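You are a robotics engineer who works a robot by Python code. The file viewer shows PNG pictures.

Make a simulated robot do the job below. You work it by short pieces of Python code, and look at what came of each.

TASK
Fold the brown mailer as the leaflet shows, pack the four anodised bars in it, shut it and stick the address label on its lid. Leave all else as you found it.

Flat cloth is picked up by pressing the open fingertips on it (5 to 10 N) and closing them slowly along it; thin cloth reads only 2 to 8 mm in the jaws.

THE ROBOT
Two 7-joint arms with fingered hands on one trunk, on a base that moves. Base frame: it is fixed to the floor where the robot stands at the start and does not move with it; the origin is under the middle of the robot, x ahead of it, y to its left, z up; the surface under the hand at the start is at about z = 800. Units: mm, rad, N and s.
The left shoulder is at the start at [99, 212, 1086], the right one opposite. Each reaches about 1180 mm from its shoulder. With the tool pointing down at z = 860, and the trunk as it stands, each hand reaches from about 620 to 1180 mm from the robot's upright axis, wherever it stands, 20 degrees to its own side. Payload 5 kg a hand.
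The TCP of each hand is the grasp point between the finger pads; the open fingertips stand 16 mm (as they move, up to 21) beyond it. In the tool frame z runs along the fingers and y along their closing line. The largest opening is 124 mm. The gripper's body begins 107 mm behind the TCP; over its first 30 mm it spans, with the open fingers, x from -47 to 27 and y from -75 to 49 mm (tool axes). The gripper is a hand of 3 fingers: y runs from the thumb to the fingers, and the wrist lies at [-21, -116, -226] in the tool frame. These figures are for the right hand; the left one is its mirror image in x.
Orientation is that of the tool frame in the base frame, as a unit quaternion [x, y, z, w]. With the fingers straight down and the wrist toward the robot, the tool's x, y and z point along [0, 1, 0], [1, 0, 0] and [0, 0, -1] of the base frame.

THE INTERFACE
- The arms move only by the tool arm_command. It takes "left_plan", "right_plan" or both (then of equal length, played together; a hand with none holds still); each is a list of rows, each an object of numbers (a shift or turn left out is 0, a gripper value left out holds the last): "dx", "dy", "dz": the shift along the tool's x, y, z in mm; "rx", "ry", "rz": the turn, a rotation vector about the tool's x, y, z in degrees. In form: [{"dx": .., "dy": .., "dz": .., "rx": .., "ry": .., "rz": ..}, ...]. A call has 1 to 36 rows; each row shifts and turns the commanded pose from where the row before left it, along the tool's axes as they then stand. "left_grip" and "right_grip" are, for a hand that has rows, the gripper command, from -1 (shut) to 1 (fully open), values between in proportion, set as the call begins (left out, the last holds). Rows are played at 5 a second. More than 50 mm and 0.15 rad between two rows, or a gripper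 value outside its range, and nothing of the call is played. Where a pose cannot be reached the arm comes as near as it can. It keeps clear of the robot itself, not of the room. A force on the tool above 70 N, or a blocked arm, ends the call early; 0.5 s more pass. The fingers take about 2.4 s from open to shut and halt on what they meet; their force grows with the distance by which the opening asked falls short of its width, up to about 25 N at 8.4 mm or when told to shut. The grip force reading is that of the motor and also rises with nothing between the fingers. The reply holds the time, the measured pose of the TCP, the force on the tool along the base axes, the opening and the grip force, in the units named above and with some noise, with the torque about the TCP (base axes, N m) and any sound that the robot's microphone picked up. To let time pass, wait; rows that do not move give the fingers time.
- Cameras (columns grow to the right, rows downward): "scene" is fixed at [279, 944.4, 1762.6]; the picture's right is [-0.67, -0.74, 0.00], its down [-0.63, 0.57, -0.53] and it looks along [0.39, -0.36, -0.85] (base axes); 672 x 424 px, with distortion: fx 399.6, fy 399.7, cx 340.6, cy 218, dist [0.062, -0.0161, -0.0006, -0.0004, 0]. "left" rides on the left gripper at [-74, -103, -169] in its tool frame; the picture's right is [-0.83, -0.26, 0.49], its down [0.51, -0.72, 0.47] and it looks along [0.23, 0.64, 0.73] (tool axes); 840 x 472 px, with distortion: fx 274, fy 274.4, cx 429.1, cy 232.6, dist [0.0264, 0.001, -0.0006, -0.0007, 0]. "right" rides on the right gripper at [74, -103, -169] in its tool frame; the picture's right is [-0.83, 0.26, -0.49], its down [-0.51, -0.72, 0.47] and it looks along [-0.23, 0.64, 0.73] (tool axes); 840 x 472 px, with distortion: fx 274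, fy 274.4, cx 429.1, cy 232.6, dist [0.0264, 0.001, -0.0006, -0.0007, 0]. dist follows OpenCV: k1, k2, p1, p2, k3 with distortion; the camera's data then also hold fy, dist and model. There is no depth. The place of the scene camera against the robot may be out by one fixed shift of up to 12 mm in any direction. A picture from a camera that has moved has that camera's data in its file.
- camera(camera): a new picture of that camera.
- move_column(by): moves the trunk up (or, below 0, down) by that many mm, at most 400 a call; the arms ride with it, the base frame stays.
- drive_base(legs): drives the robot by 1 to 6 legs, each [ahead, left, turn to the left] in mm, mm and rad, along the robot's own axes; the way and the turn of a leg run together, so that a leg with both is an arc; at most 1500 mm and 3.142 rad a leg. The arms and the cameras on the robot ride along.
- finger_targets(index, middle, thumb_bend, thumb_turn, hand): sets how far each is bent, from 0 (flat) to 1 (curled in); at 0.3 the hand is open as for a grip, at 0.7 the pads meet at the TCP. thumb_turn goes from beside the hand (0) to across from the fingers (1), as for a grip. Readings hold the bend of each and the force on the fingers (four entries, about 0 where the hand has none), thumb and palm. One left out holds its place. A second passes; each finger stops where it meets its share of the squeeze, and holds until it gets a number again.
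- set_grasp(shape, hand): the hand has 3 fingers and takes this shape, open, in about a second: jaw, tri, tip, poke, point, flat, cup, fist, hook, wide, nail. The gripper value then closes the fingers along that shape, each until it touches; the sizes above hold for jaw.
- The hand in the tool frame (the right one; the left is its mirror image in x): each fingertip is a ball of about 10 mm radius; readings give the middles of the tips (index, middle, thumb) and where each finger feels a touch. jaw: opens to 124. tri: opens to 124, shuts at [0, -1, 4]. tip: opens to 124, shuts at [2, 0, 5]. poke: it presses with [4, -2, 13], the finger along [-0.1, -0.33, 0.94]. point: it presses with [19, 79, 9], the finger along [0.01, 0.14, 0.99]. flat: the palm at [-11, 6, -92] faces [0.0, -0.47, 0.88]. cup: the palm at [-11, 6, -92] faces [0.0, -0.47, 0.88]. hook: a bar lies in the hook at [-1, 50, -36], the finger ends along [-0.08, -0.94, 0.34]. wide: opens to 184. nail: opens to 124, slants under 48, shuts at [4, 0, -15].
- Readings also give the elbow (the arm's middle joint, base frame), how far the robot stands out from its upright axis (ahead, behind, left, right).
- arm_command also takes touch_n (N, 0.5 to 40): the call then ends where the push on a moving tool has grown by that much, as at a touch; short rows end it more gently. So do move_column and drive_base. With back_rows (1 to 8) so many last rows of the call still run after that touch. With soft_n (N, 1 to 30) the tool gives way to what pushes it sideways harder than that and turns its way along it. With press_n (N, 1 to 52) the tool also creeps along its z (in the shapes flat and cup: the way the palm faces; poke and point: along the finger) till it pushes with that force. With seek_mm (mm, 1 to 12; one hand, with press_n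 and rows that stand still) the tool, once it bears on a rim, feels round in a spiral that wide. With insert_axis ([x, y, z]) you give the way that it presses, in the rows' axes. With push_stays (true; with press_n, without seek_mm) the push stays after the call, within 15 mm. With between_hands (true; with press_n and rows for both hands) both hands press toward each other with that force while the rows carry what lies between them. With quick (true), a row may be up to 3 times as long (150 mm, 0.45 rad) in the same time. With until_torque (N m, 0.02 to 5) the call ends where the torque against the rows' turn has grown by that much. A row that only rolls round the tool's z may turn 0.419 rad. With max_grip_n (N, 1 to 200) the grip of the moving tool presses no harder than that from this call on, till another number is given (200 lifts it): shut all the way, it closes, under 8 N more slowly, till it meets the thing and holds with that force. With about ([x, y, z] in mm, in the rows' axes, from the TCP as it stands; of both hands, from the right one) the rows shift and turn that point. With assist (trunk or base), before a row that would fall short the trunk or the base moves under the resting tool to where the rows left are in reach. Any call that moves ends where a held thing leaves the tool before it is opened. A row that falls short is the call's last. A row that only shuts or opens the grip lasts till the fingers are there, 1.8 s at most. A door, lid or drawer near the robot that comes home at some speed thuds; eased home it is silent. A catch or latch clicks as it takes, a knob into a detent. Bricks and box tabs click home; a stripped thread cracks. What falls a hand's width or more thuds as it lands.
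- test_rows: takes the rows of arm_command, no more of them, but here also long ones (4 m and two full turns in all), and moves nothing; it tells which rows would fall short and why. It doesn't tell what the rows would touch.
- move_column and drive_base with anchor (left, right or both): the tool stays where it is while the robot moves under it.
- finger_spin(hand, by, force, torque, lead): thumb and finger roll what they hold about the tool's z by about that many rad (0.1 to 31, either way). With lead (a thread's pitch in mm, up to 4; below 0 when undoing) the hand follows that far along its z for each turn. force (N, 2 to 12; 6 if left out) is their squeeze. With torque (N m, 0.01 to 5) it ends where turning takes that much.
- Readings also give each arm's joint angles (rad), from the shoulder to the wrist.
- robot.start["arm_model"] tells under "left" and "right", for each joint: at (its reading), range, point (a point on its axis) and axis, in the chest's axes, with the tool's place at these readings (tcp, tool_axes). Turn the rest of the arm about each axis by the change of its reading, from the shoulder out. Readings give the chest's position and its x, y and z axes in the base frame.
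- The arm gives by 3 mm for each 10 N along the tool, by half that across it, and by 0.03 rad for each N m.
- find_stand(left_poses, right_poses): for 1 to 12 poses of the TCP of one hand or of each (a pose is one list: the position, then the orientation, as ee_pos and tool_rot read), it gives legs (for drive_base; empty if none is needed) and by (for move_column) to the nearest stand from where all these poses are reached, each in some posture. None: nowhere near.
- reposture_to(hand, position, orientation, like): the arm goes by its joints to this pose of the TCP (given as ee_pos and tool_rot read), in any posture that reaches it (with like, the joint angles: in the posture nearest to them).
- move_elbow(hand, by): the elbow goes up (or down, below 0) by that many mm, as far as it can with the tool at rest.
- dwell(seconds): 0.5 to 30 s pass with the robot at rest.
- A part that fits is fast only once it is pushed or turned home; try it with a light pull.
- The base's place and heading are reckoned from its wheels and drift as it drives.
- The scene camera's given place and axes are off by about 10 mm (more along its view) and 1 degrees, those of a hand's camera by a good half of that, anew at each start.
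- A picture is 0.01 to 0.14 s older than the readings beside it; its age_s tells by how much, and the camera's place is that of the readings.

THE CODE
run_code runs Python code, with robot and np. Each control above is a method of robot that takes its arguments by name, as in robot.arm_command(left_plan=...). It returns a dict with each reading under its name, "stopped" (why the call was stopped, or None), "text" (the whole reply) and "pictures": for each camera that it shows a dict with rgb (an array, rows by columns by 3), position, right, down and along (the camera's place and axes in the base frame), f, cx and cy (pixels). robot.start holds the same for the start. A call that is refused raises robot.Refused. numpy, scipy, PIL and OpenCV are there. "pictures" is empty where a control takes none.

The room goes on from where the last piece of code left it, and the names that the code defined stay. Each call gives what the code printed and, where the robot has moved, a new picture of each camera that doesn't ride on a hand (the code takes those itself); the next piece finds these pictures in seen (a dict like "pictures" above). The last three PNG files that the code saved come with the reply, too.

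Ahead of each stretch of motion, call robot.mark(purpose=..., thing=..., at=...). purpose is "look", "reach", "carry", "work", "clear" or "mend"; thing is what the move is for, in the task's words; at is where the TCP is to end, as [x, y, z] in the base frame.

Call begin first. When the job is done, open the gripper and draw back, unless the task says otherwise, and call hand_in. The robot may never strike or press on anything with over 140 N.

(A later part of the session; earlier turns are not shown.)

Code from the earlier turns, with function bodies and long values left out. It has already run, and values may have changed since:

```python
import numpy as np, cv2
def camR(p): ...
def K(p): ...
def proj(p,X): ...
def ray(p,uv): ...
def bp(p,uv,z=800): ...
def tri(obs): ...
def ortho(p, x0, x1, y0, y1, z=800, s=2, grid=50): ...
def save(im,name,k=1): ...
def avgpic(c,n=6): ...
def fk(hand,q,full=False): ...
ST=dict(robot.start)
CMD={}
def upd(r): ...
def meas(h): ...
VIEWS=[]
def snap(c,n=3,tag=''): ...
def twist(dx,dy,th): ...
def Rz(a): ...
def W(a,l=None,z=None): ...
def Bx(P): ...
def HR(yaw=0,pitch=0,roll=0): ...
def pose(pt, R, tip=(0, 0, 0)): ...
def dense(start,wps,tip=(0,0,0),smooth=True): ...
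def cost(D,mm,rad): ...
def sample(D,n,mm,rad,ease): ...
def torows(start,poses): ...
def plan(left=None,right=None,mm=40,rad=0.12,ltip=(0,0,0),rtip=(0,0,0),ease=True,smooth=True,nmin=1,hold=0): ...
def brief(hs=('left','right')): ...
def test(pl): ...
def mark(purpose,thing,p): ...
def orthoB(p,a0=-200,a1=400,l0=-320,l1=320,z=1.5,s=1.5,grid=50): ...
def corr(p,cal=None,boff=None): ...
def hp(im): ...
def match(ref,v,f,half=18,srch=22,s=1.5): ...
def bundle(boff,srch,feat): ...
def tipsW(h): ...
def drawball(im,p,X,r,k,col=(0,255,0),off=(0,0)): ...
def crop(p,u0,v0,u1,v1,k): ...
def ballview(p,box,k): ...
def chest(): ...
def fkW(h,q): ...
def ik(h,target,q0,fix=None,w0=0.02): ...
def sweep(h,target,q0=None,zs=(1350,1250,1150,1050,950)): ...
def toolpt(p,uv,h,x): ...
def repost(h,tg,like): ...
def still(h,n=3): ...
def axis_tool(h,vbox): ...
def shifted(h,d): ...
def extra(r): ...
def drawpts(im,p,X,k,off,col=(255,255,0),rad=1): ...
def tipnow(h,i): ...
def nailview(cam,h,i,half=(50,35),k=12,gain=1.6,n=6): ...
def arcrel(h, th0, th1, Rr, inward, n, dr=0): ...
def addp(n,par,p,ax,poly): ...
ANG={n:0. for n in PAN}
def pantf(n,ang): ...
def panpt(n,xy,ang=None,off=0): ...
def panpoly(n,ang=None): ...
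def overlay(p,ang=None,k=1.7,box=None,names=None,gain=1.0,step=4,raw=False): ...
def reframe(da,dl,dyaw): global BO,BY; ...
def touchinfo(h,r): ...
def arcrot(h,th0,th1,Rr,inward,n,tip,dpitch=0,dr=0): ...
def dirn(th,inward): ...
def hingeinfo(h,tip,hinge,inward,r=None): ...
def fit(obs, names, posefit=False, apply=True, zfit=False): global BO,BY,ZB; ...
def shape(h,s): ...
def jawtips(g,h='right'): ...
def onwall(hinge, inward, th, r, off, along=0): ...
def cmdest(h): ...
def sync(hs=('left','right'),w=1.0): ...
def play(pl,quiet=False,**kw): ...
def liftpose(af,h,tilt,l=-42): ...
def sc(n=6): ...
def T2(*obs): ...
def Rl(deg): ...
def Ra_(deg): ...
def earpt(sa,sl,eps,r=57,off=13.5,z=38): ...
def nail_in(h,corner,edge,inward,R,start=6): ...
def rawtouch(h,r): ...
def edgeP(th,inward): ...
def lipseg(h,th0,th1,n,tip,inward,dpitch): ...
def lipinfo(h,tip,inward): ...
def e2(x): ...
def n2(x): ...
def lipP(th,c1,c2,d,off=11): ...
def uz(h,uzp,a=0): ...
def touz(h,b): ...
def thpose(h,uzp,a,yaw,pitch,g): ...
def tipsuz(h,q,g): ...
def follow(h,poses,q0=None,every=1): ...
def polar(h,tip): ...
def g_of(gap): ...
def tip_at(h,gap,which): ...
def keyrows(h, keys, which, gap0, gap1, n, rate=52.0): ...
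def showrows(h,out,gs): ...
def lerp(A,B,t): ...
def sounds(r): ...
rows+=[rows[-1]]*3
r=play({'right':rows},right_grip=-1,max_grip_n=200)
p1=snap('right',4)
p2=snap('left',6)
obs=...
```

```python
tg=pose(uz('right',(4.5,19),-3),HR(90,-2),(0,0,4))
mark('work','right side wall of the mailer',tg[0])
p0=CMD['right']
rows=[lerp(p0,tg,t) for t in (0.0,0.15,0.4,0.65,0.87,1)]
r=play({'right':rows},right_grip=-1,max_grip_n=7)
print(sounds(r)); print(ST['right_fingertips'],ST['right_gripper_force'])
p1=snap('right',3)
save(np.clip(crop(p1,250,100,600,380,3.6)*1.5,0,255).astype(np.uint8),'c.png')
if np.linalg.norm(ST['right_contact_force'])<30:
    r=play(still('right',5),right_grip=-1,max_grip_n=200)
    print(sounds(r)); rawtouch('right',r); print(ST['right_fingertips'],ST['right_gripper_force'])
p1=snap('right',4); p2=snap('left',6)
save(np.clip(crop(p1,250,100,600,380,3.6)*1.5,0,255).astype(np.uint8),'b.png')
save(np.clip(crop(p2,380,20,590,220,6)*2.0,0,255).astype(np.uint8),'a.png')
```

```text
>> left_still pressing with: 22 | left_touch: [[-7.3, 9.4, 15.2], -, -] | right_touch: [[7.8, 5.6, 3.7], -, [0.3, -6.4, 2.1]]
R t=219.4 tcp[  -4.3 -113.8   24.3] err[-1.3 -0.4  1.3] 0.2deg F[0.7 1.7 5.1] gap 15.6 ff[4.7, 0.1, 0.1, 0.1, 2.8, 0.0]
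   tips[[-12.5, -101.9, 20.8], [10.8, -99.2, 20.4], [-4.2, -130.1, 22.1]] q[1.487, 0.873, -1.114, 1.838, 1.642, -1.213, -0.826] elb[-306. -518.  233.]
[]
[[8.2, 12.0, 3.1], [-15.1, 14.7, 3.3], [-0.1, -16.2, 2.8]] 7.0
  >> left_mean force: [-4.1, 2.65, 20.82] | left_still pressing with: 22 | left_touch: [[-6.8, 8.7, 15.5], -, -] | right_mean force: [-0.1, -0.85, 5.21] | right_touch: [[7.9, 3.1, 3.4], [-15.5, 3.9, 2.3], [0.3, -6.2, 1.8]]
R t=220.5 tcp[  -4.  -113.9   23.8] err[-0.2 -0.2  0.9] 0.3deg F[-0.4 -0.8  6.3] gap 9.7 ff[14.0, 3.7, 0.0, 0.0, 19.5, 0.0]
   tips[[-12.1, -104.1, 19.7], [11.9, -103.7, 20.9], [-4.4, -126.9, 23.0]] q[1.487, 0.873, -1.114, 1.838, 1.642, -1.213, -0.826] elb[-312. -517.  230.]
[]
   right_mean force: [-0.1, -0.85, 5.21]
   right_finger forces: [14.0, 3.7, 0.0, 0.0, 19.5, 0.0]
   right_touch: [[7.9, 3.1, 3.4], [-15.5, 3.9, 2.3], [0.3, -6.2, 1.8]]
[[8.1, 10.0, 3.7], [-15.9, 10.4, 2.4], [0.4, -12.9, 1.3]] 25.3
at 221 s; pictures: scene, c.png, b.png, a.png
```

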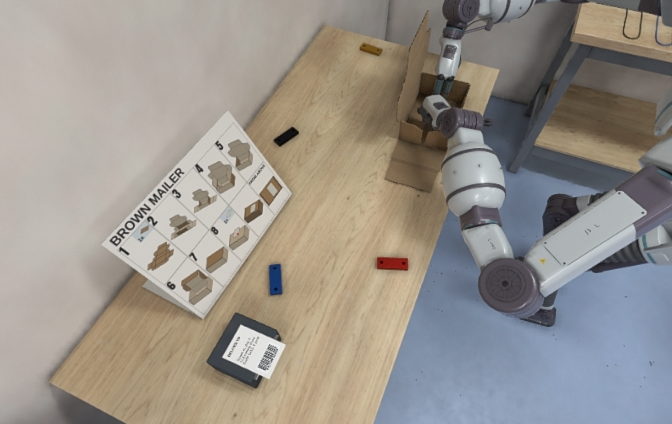

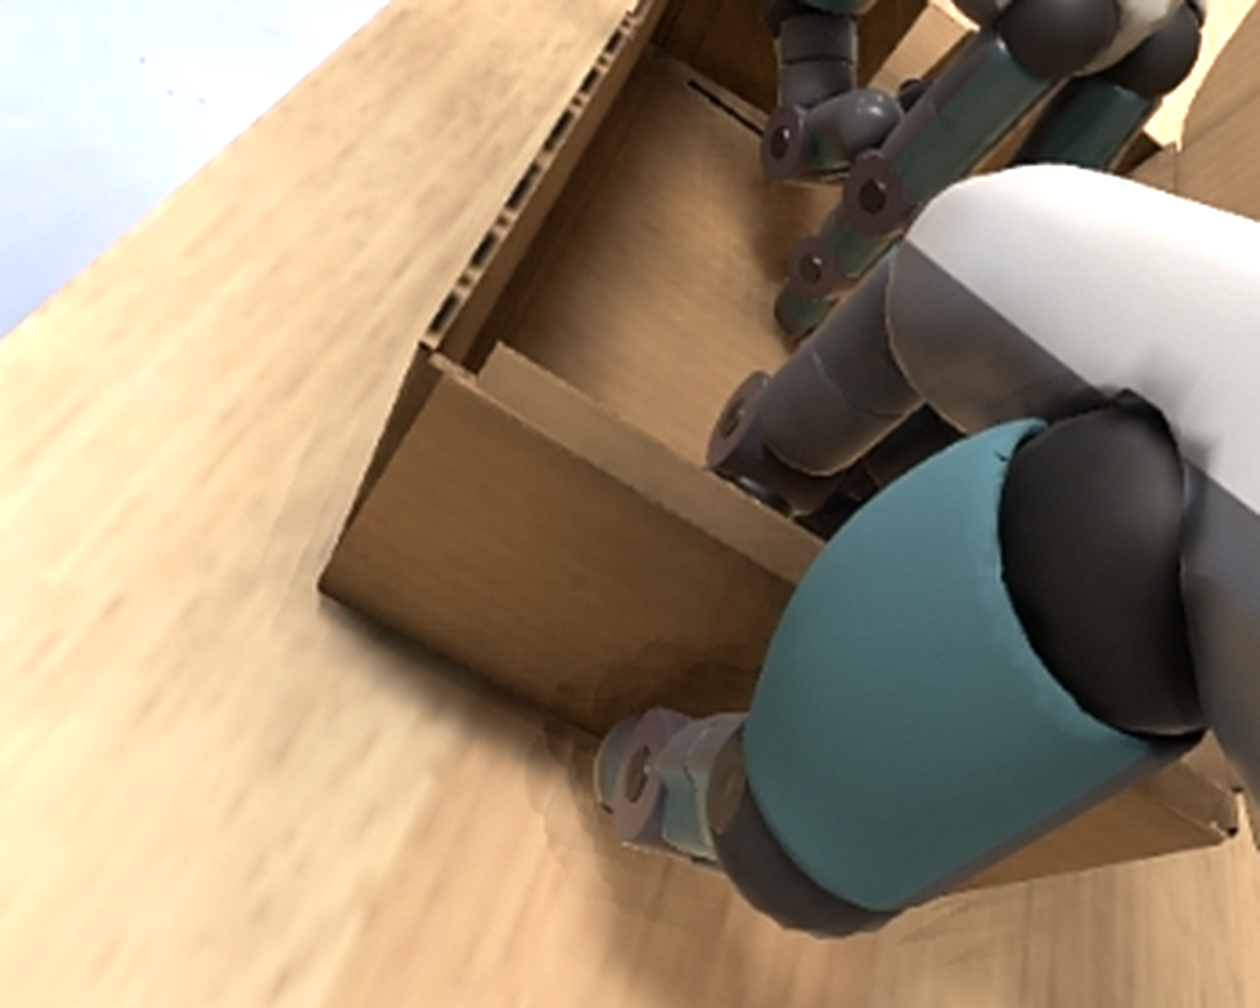

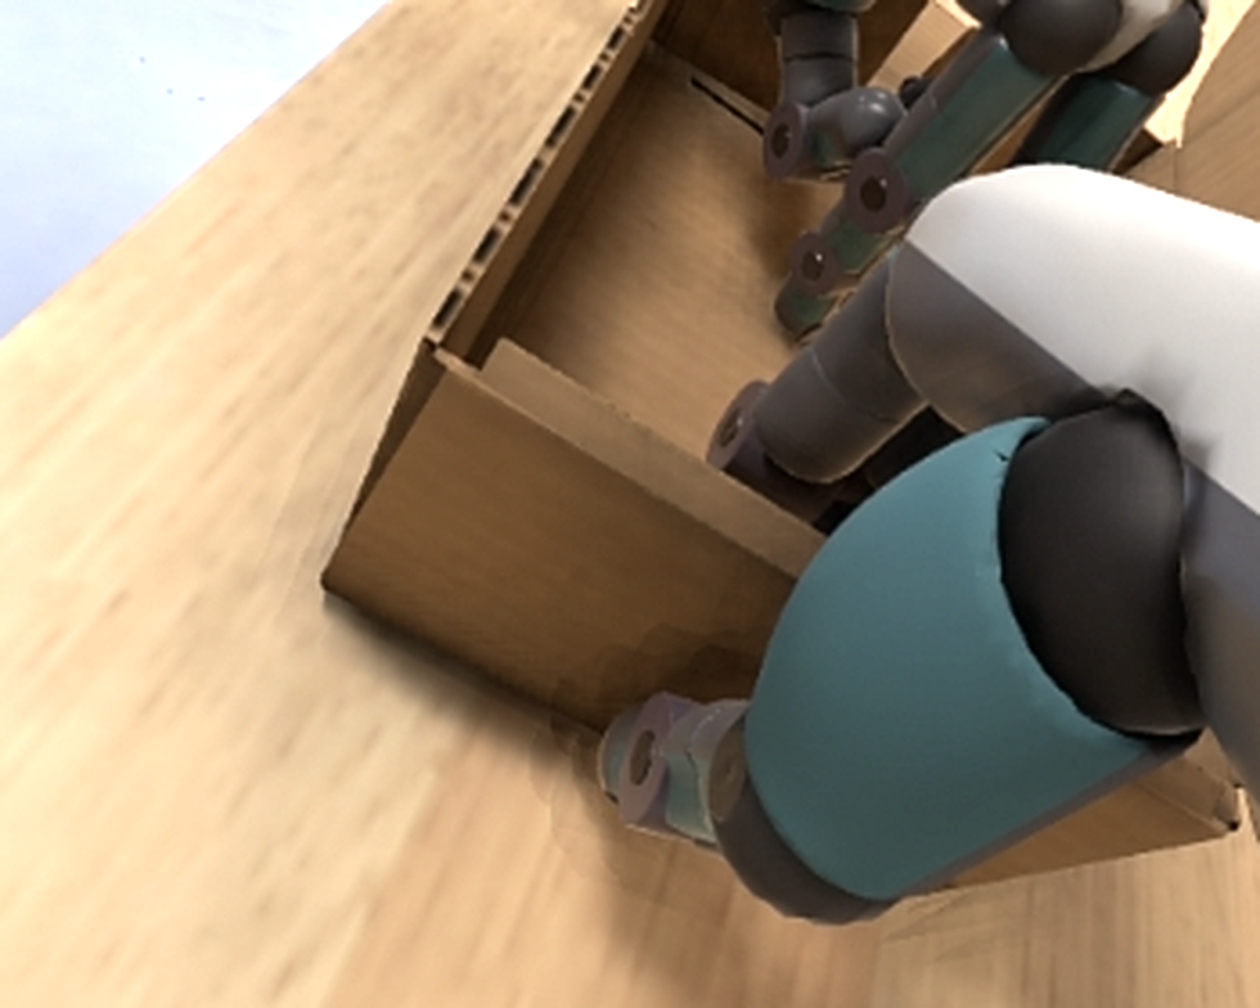

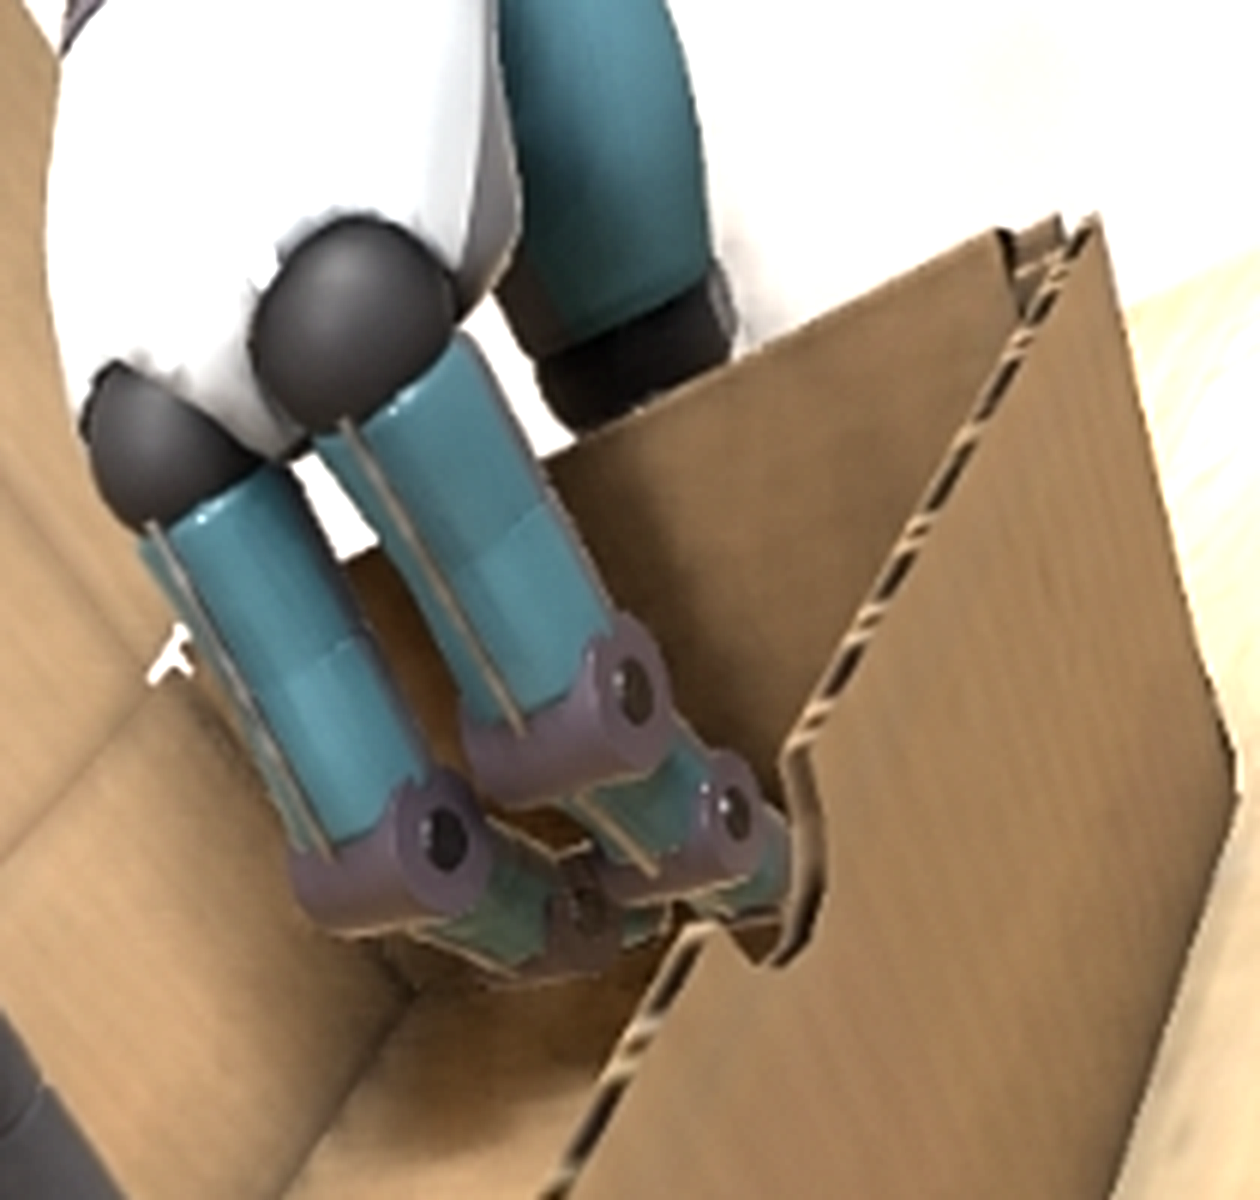

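```python
print(r['text'][-900:])
p1=snap('right',8); p2=snap('left',8)
save(np.clip(crop(p1,360,180,420,230,20)*1.8,0,255).astype(np.uint8),'b.png')
save(np.clip(crop(p2,525,45,575,85,20)*2.0,0,255).astype(np.uint8),'c.png')
save(np.clip(crop(p2,395,100,495,200,11)*3.0,0,255).astype(np.uint8),'a.png')
```

```text
23.8]
right_tool_rot: [-0.22, 0.975, -0.02, 0.003]
right_contact_force: [0.0, -0.9, 6.3]
right_mean force: [-0.1, -0.85, 5.21]
right_ft_torque: [0.01, -0.01, -0.05]
right_finger_gap: 9.7
right_gripper_force: 25.3
right_shape: jaw
right_bend: [0.7, 0.7, 0.67, 1.0]
right_finger forces: [14.0, 3.7, 0.0, 0.0, 19.5, 0.0]
right_fingertips: [[8.1, 10.0, 3.7], [-15.9, 10.4, 2.4], [0.4, -12.9, 1.3]]
right_touch: [[7.9, 3.1, 3.4], [-15.5, 3.9, 2.3], [0.3, -6.2, 1.8]]
right_joint angles: [1.487, 0.873, -1.114, 1.838, 1.642, -1.213, -0.826]
right_elbow: [751.3, -541.3, 1030.5]
right joints allow a turn about the tool's z of: [2.269, -2.618]
trunk travel left (down, up): [-402.0, 162.0]
robot x, y, heading: [212.2, -163.3, 0.384]
stands out: [735.0, 272.0, 630.0, 650.0]
chest position: [262.3, -139.9, 1216.8]
chest axes: [[0.8058, 0.3307, -0.4913], [-0.3798, 0.9251, -0.0003], [0.4544, 0.1868, 0.871]]
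at 221 s; pictures: b.png, c.png, a.png
```

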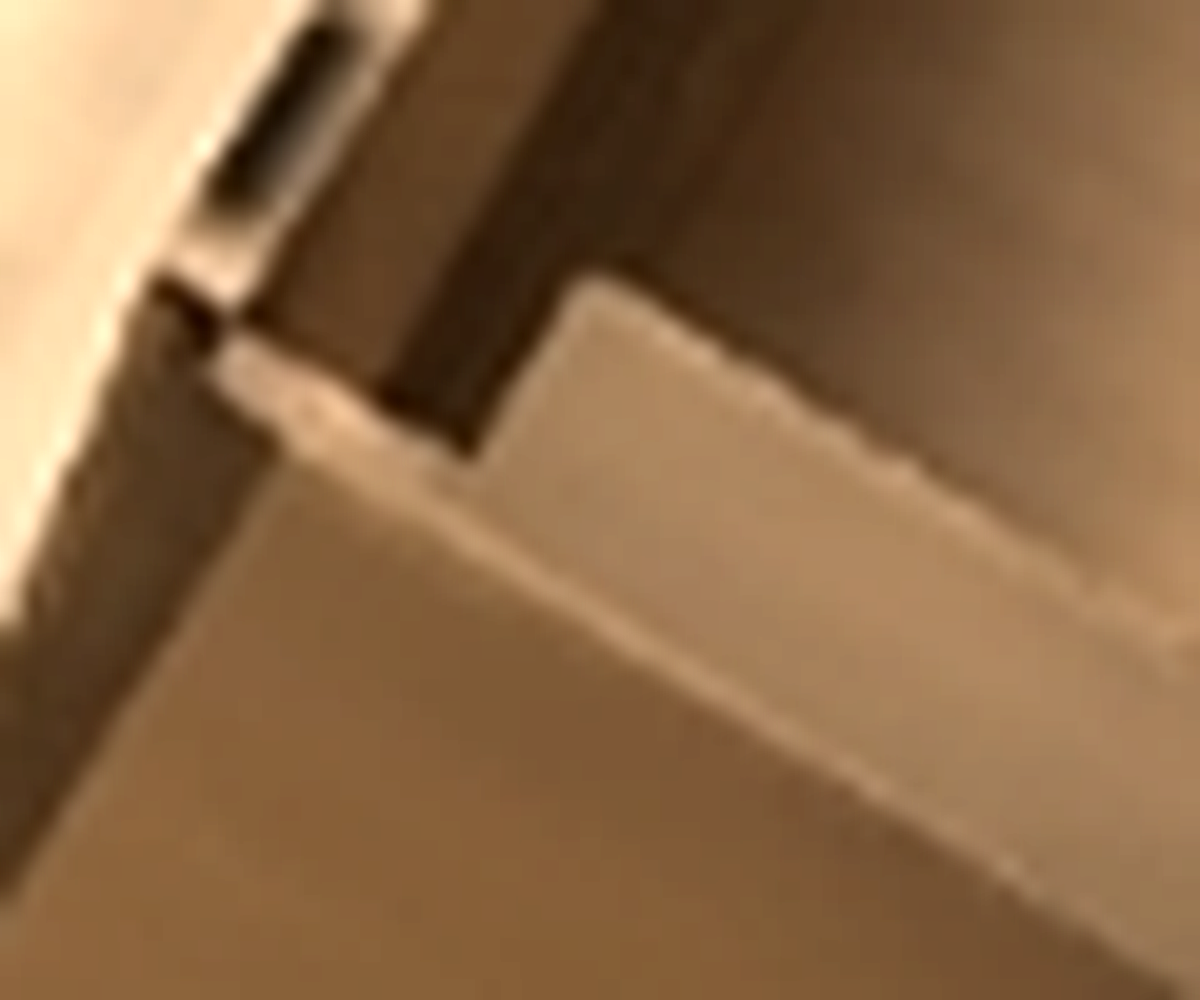

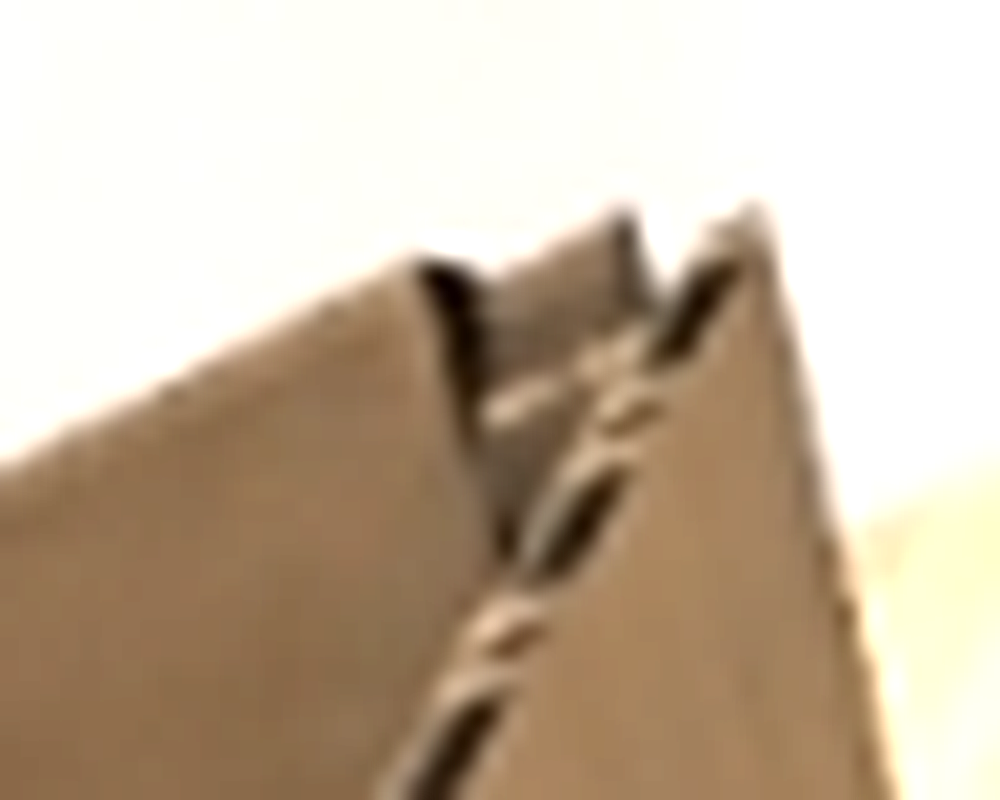

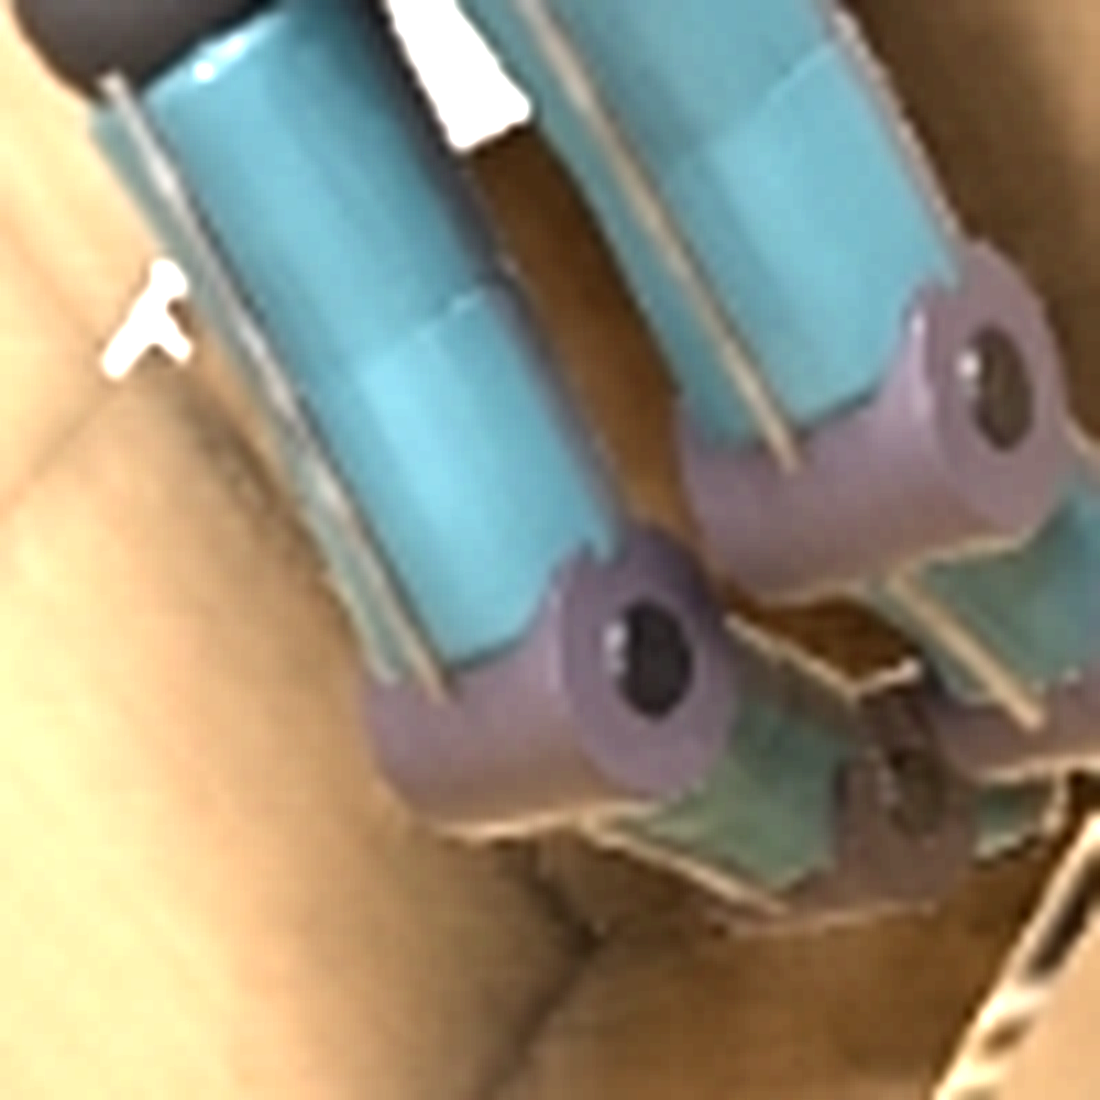

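```python
sync(['right'])
p0=CMD['right']; ct=np.array([0,-6,2.])
c=Bx(p0[0]+p0[1]@ct)
tg=pose(c+np.array([0,0,-7]),HR(90,-7),ct)
mark('work','right side wall of the mailer',tg[0])
rows=[lerp(p0,tg,t) for t in (0.15,0.35,0.55,0.75,0.9,1,1,1)]
r=play({'right':rows})
print(sounds(r)); rawtouch('right',r); print(ST['right_fingertips'],ST['right_gripper_force'])
p1=snap('right',6); p2=snap('left',8)
save(np.clip(crop(p1,250,100,600,380,3.6)*1.5,0,255).astype(np.uint8),'b.png')
save(np.clip(crop(p2,525,45,575,85,20)*2.0,0,255).astype(np.uint8),'c.png')
```

```text
>> left_mean force: [-3.15, 3.32, 21.58] | left_still pressing with: 22 | left_touch: [[-6.5, 9.6, 14.4], -, -] | right_mean force: [-0.52, -1.98, 19.74] | right_touch: [[8.1, 2.9, 3.8], [-15.7, 3.2, 3.9], [0.2, -6.0, 2.3]]
R t=222.6 tcp[  -4.  -113.6   23. ] err[-0.1  0.1  8.6] 0.6deg F[-1.3 -2.5 20.4] gap 9.7 ff[17.8, 4.8, 0.1, 0.1, 24.3, 0.1]
   tips[[-12.5, -104.4, 18.2], [11.1, -102.7, 18.5], [-4.2, -127.2, 22.3]] q[1.515, 0.853, -1.141, 1.848, 1.573, -1.251, -0.766] elb[-299. -511.  235.]
[]
   right_mean force: [-0.52, -1.98, 19.74]
   right_finger forces: [17.8, 4.8, 0.1, 0.1, 24.3, 0.1]
   right_touch: [[8.1, 2.9, 3.8], [-15.7, 3.2, 3.9], [0.2, -6.0, 2.3]]
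[[8.5, 9.7, 3.7], [-15.1, 11.4, 3.3], [0.2, -13.4, 2.2]] 25.3
at 223 s; pictures: scene, b.png, c.png
```

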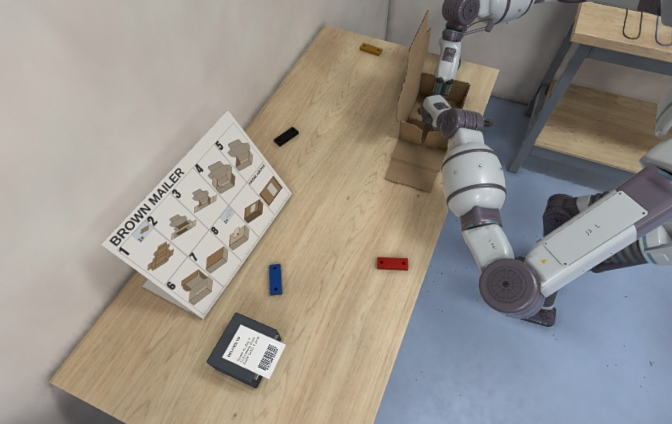

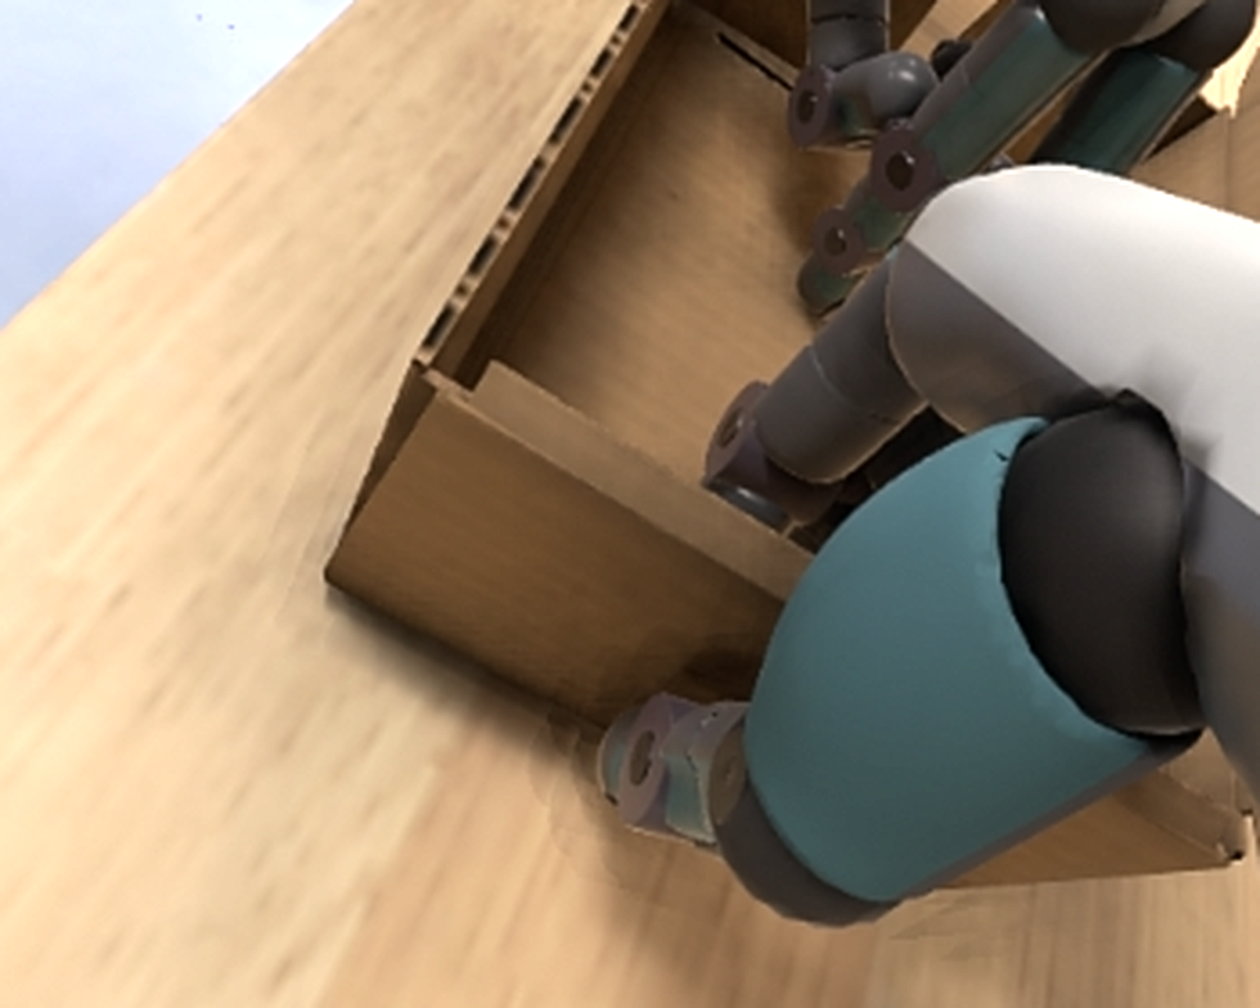

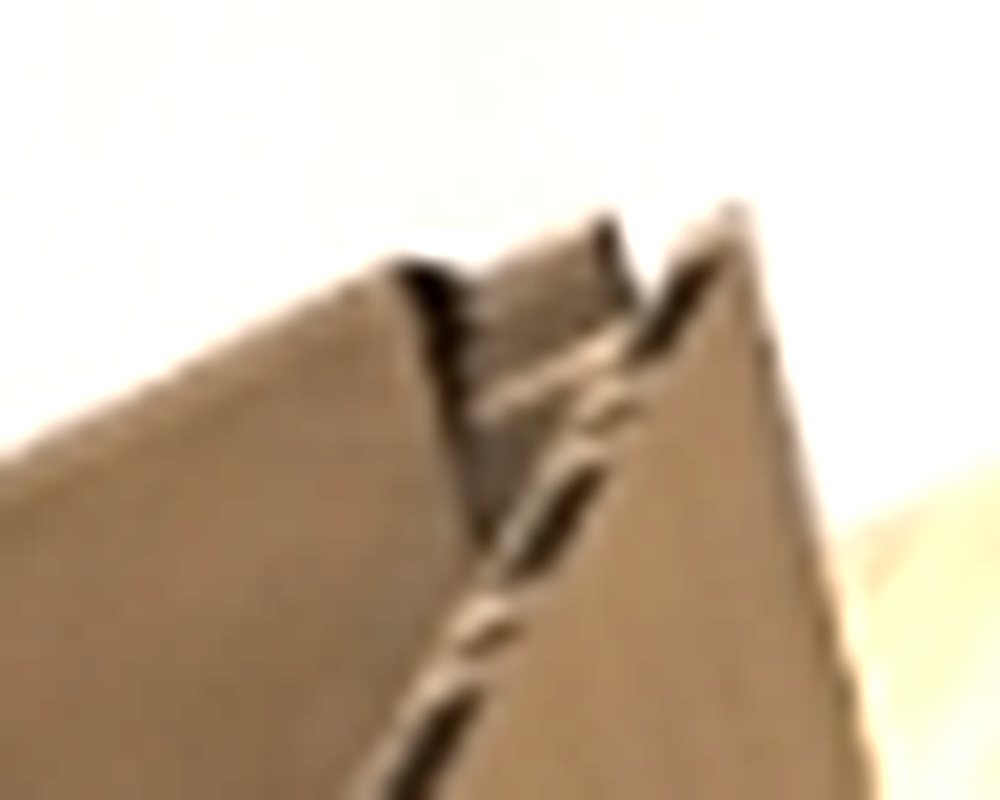

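```python
p1=snap('right',10); p2=snap('left',10)
save(np.clip(crop(p1,358,188,418,238,20)*1.8,0,255).astype(np.uint8),'b.png')
save(np.clip(crop(p1,555,290,625,360,15)*1.9,0,255).astype(np.uint8),'a.png')
print(Bx(corr(p1)['position']).round(1),Bx(corr(p2)['position']).round(1))
Sa=sc(10); save(np.clip(crop(Sa,405,60,485,130,14)*1.4,0,255).astype(np.uint8),'c.png')
```

```text
[ -79.4 -194.7  200.9] [-151.8  108.5  144.8]
at 223 s; pictures: b.png, a.png, c.png
```

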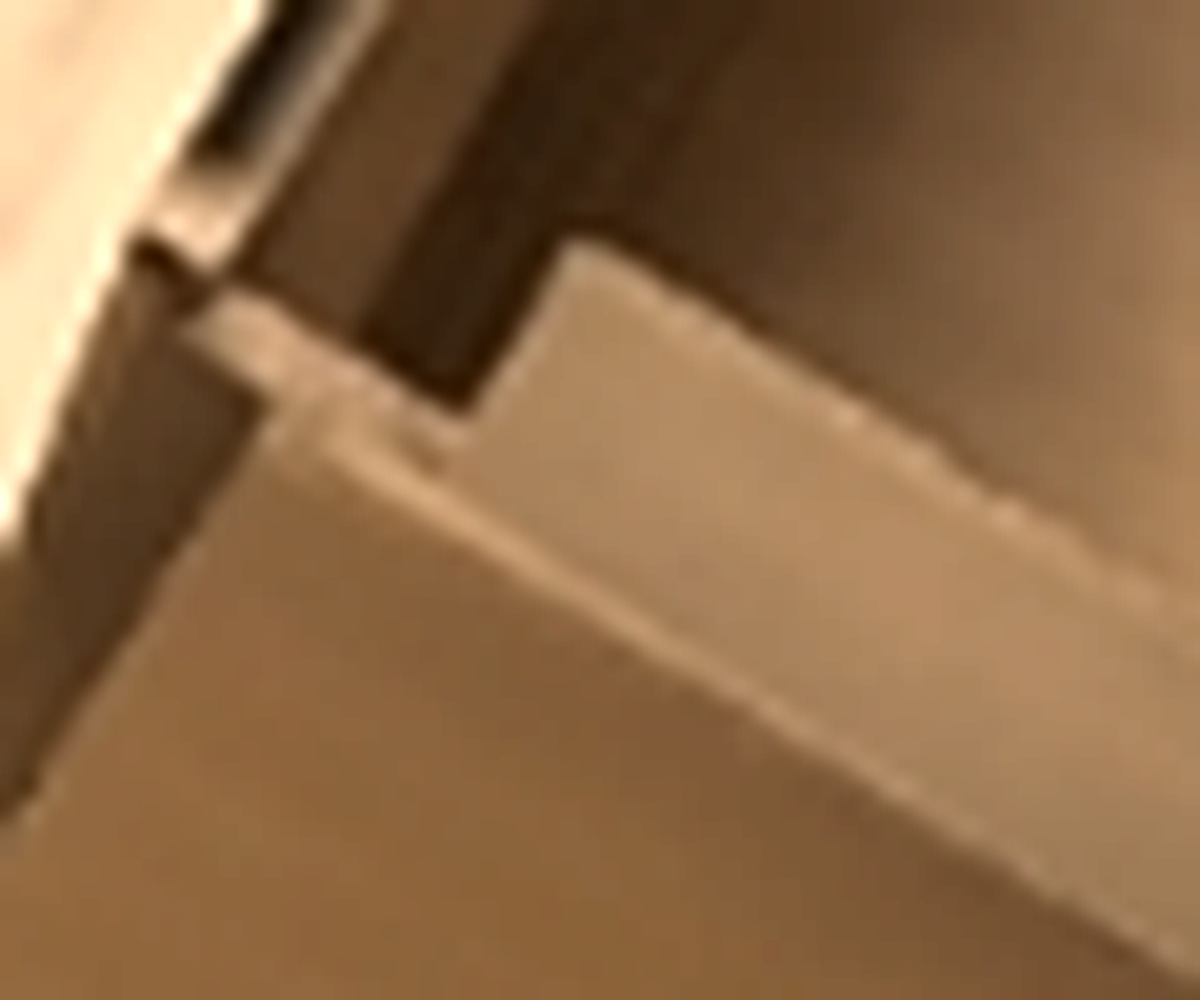

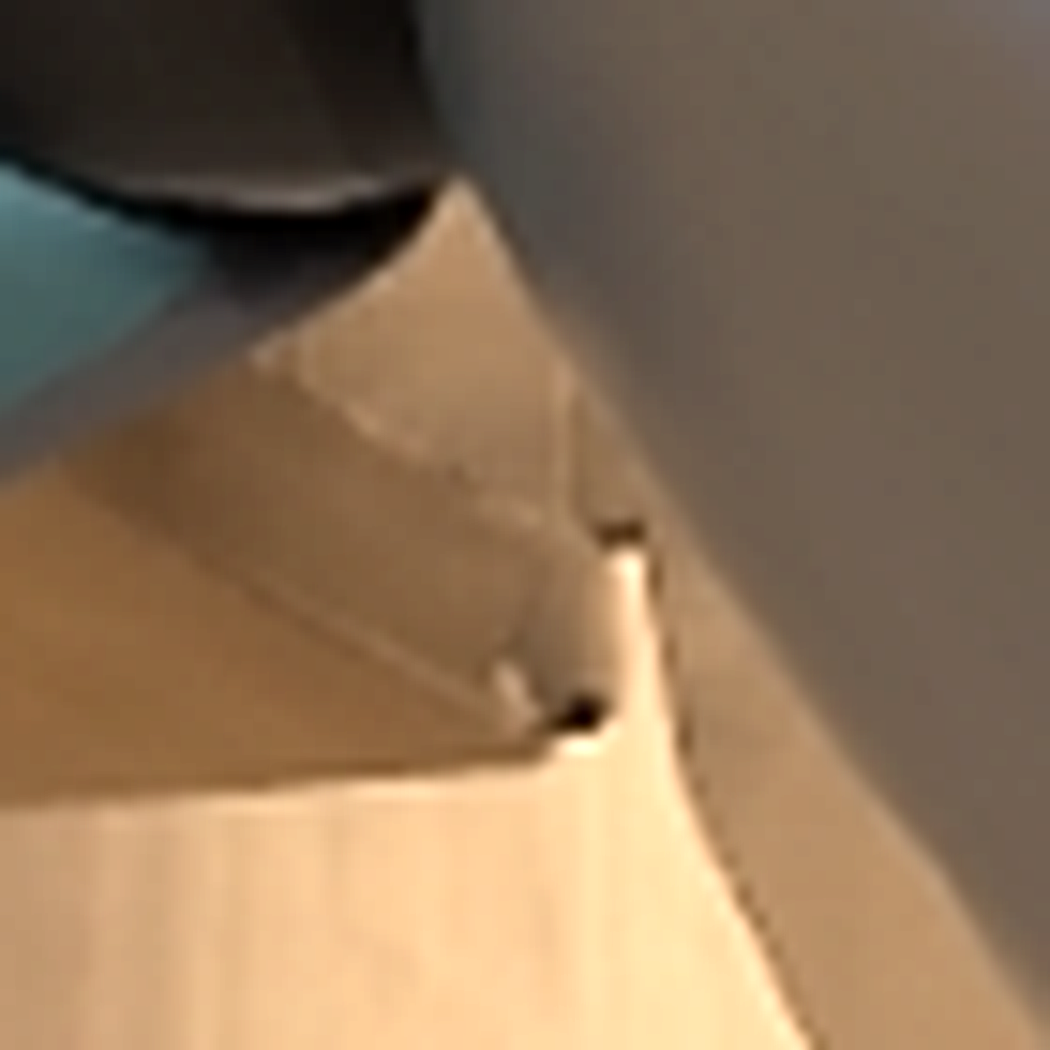

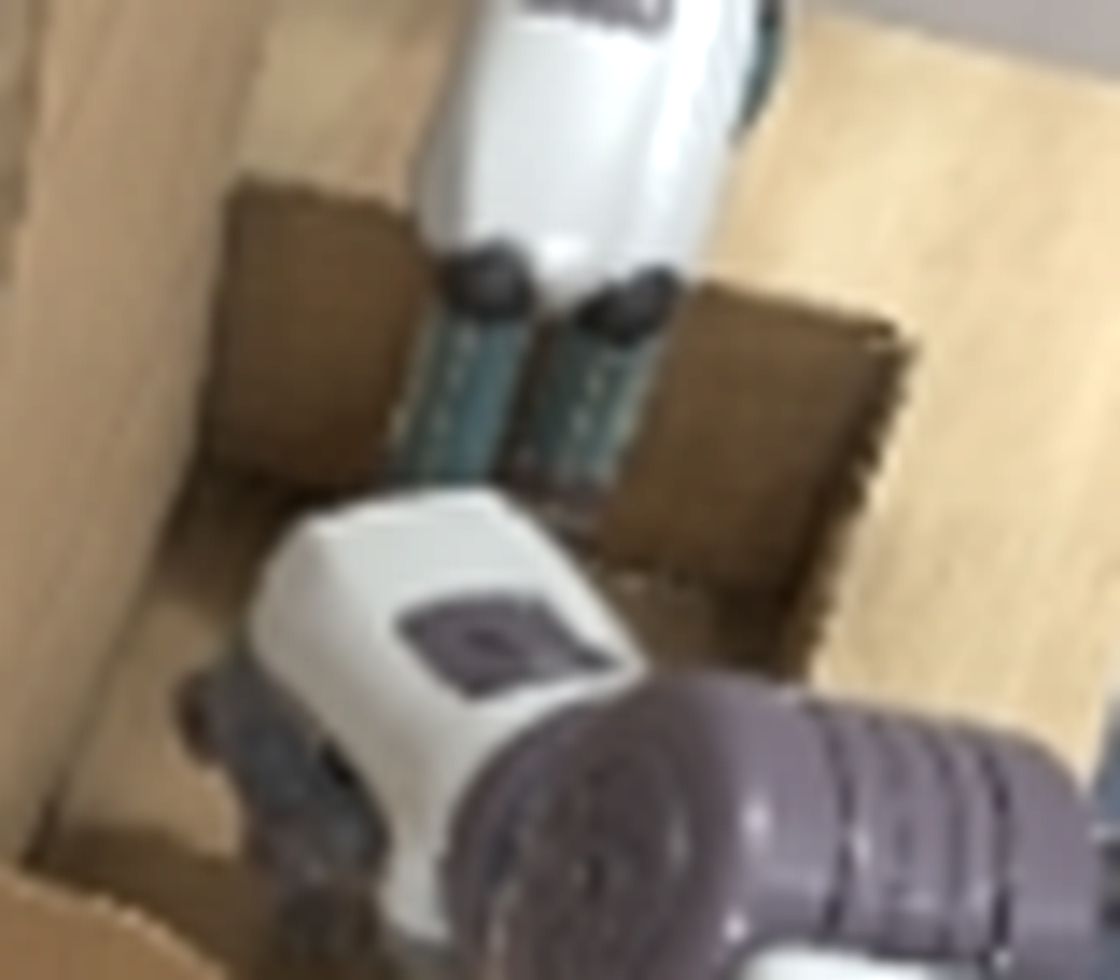

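```python
A=T2((p1,(575,240),20,(358,188)),(p2,(398,260),20,(525,45)))
B=T2((p1,(285,405),20,(358,188)),(p2,(607,215),20,(525,45)))
C=T2((p1,(140,225),20,(358,188)),(p2,(735,205),20,(525,45)))
print(A,B,C)
```

```text
(array([ -73. , -113.1,   87.9]), [[1.7, 0.3], [1.4, -0.4]]) (array([ -77.1, -119.6,   84.4]), [[1.4, 0.3], [1.1, -0.4]]) (array([ -82.1, -116.7,   83.6]), [[1.8, 0.4], [1.5, -0.6]])
at 223 s; pictures: none, as the robot has not moved
```

```python
print(len(VIEWS))
for i,v in enumerate(VIEWS):
    if v['base'][0]>200: print(i,v['cam'],Bx(v['position']).round().tolist(),end='; ')
```

```text
112
3 left [-201.0, 509.0, 460.0]; 4 right [-96.0, 178.0, 401.0]; 5 left [-200.0, 507.0, 590.0]; 6 right [-95.0, 177.0, 530.0]; 7 right [-95.0, 177.0, 531.0]; 8 left [-93.0, 274.0, 440.0]; 9 right [-127.0, 74.0, 410.0]; 10 left [-10.0, 144.0, 322.0]; 11 right [-150.0, 7.0, 287.0]; 12 left [-103.0, 534.0, 358.0]; 13 left [24.0, 134.0, 187.0]; 14 right [-146.0, 31.0, 157.0]; 15 left [23.0, 134.0, 186.0]; 16 left [23.0, 134.0, 186.0]; 17 left [23.0, 134.0, 186.0]; 18 left [24.0, 133.0, 186.0]; 19 left [24.0, 132.0, 186.0]; 20 right [-134.0, 29.0, 184.0]; 21 left [25.0, 133.0, 184.0]; 22 left [25.0, 132.0, 185.0]; 23 left [25.0, 133.0, 185.0]; 24 left [24.0, 133.0, 184.0]; 25 left [24.0, 136.0, 185.0]; 26 left [23.0, 136.0, 185.0]; 27 right [-78.0, 77.0, 223.0]; 28 left [23.0, 136.0, 185.0]; 29 right [51.0, 71.0, 247.0]; 30 left [23.0, 136.0, 185.0]; 31 left [24.0, 136.0, 185.0]; 32 right [4.0, 73.0, 263.0]; 33 left [23.0, 136.0, 185.0]; 34 left [24.0, 136.0, 185.0]; 35 left [119.0, 535.0, 222.0]; 36 right [-73.0, 27.0, 220.0]; 37 left [120.0, 535.0, 222.0]; 38 right [-67.0, 28.0, 445.0]; 39 left [128.0, 281.0, 52.0]; 40 right [-59.0, 25.0, 466.0]; 41 left [129.0, 281.0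, 51.0]; 42 right [-192.0, 38.0, 213.0]; 43 right [-109.0, -224.0, 156.0]; 44 left [143.0, 279.0, 68.0]; 45 right [-111.0, -225.0, 139.0]; 46 left [146.0, 280.0, 72.0]; 47 right [-110.0, -224.0, 128.0]; 48 left [86.0, 282.0, 96.0]; 49 right [-111.0, -224.0, 130.0]; 50 left [158.0, 269.0, 150.0]; 51 left [157.0, 269.0, 149.0]; 52 right [-109.0, -375.0, 138.0]; 53 left [6.0, 275.0, 135.0]; 54 right [-109.0, -376.0, 138.0]; 55 left [49.0, 406.0, 99.0]; 56 right [-109.0, -378.0, 137.0]; 57 left [-41.0, 282.0, 93.0]; 58 right [-109.0, -377.0, 137.0]; 59 left [-171.0, 403.0, 99.0]; 60 right [-110.0, -378.0, 138.0]; 61 left [-98.0, 279.0, 98.0]; 62 right [-110.0, -378.0, 138.0]; 63 left [-99.0, 135.0, 181.0]; 64 right [-110.0, -379.0, 137.0]; 65 left [-98.0, 137.0, 181.0]; 66 right [-54.0, -280.0, 98.0]; 67 left [-97.0, 132.0, 178.0]; 68 right [-122.0, -274.0, 110.0]; 69 left [-97.0, 133.0, 178.0]; 70 right [-118.0, -428.0, 118.0]; 71 left [-147.0, 107.0, 144.0]; 72 right [-118.0, -428.0, 118.0]; 73 right [-114.0, -410.0, 116.0]; 74 right [-114.0, -409.0, 145.0]; 75 left [-148.0, 109.0, 143.0]; 76 right [-115.0, -306.0, 228.0]; 77 right [-109.0, -429.0, 117.0]; 78 right [-107.0, -417.0, 116.0]; 79 right [-107.0, -417.0, 116.0]; 80 right [-107.0, -417.0, 116.0]; 81 right [-107.0, -404.0, 148.0]; 82 right [-107.0, -248.0, 227.0]; 83 right [-98.0, -357.0, 116.0]; 84 right [-99.0, -326.0, 168.0]; 85 right [-98.0, -183.0, 257.0]; 86 left [-146.0, 108.0, 143.0]; 87 right [-78.0, -187.0, 283.0]; 88 left [-146.0, 108.0, 143.0]; 89 right [-78.0, -187.0, 283.0]; 90 left [-146.0, 108.0, 143.0]; 91 right [-79.0, -214.0, 258.0]; 92 left [-149.0, 107.0, 142.0]; 93 right [-79.0, -228.0, 227.0]; 94 left [-146.0, 107.0, 143.0]; 95 right [-75.0, -199.0, 221.0]; 96 left [-147.0, 107.0, 143.0]; 97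 right [-76.0, -216.0, 212.0]; 98 left [-147.0, 108.0, 143.0]; 99 right [-76.0, -216.0, 212.0]; 100 left [-147.0, 108.0, 143.0]; 101 right [-76.0, -218.0, 207.0]; 102 left [-147.0, 108.0, 143.0]; 103 right [-77.0, -211.0, 197.0]; 104 right [-76.0, -212.0, 198.0]; 105 left [-147.0, 107.0, 143.0]; 106 right [-76.0, -212.0, 198.0]; 107 left [-147.0, 107.0, 143.0]; 108 right [-78.0, -197.0, 202.0]; 109 left [-148.0, 107.0, 143.0]; 110 right [-78.0, -197.0, 202.0]; 111 left [-148.0, 107.0, 143.0];
at 223 s; pictures: none, as the robot has not moved
```

```python
ims=[]
for i in (82,81):
    ims.append(np.clip(orthoB(corr(VIEWS[i]),-90,90,-150,-80,z=2.3,s=6,grid=10)*1.0*1.6,0,255).astype(np.uint8))
ims.append(np.clip(orthoB(corr(VIEWS[86]),-90,90,-150,-80,z=2.3,s=6,grid=10)*2.2,0,255).astype(np.uint8))
save(np.hstack(ims),'a.png')
save(np.clip(orthoB(corr(p1),-90,90,60,150,z=2.3,s=6,grid=10)*2.0,0,255).astype(np.uint8),'b.png')
```

```text
at 223 s; pictures: a.png, b.png
```

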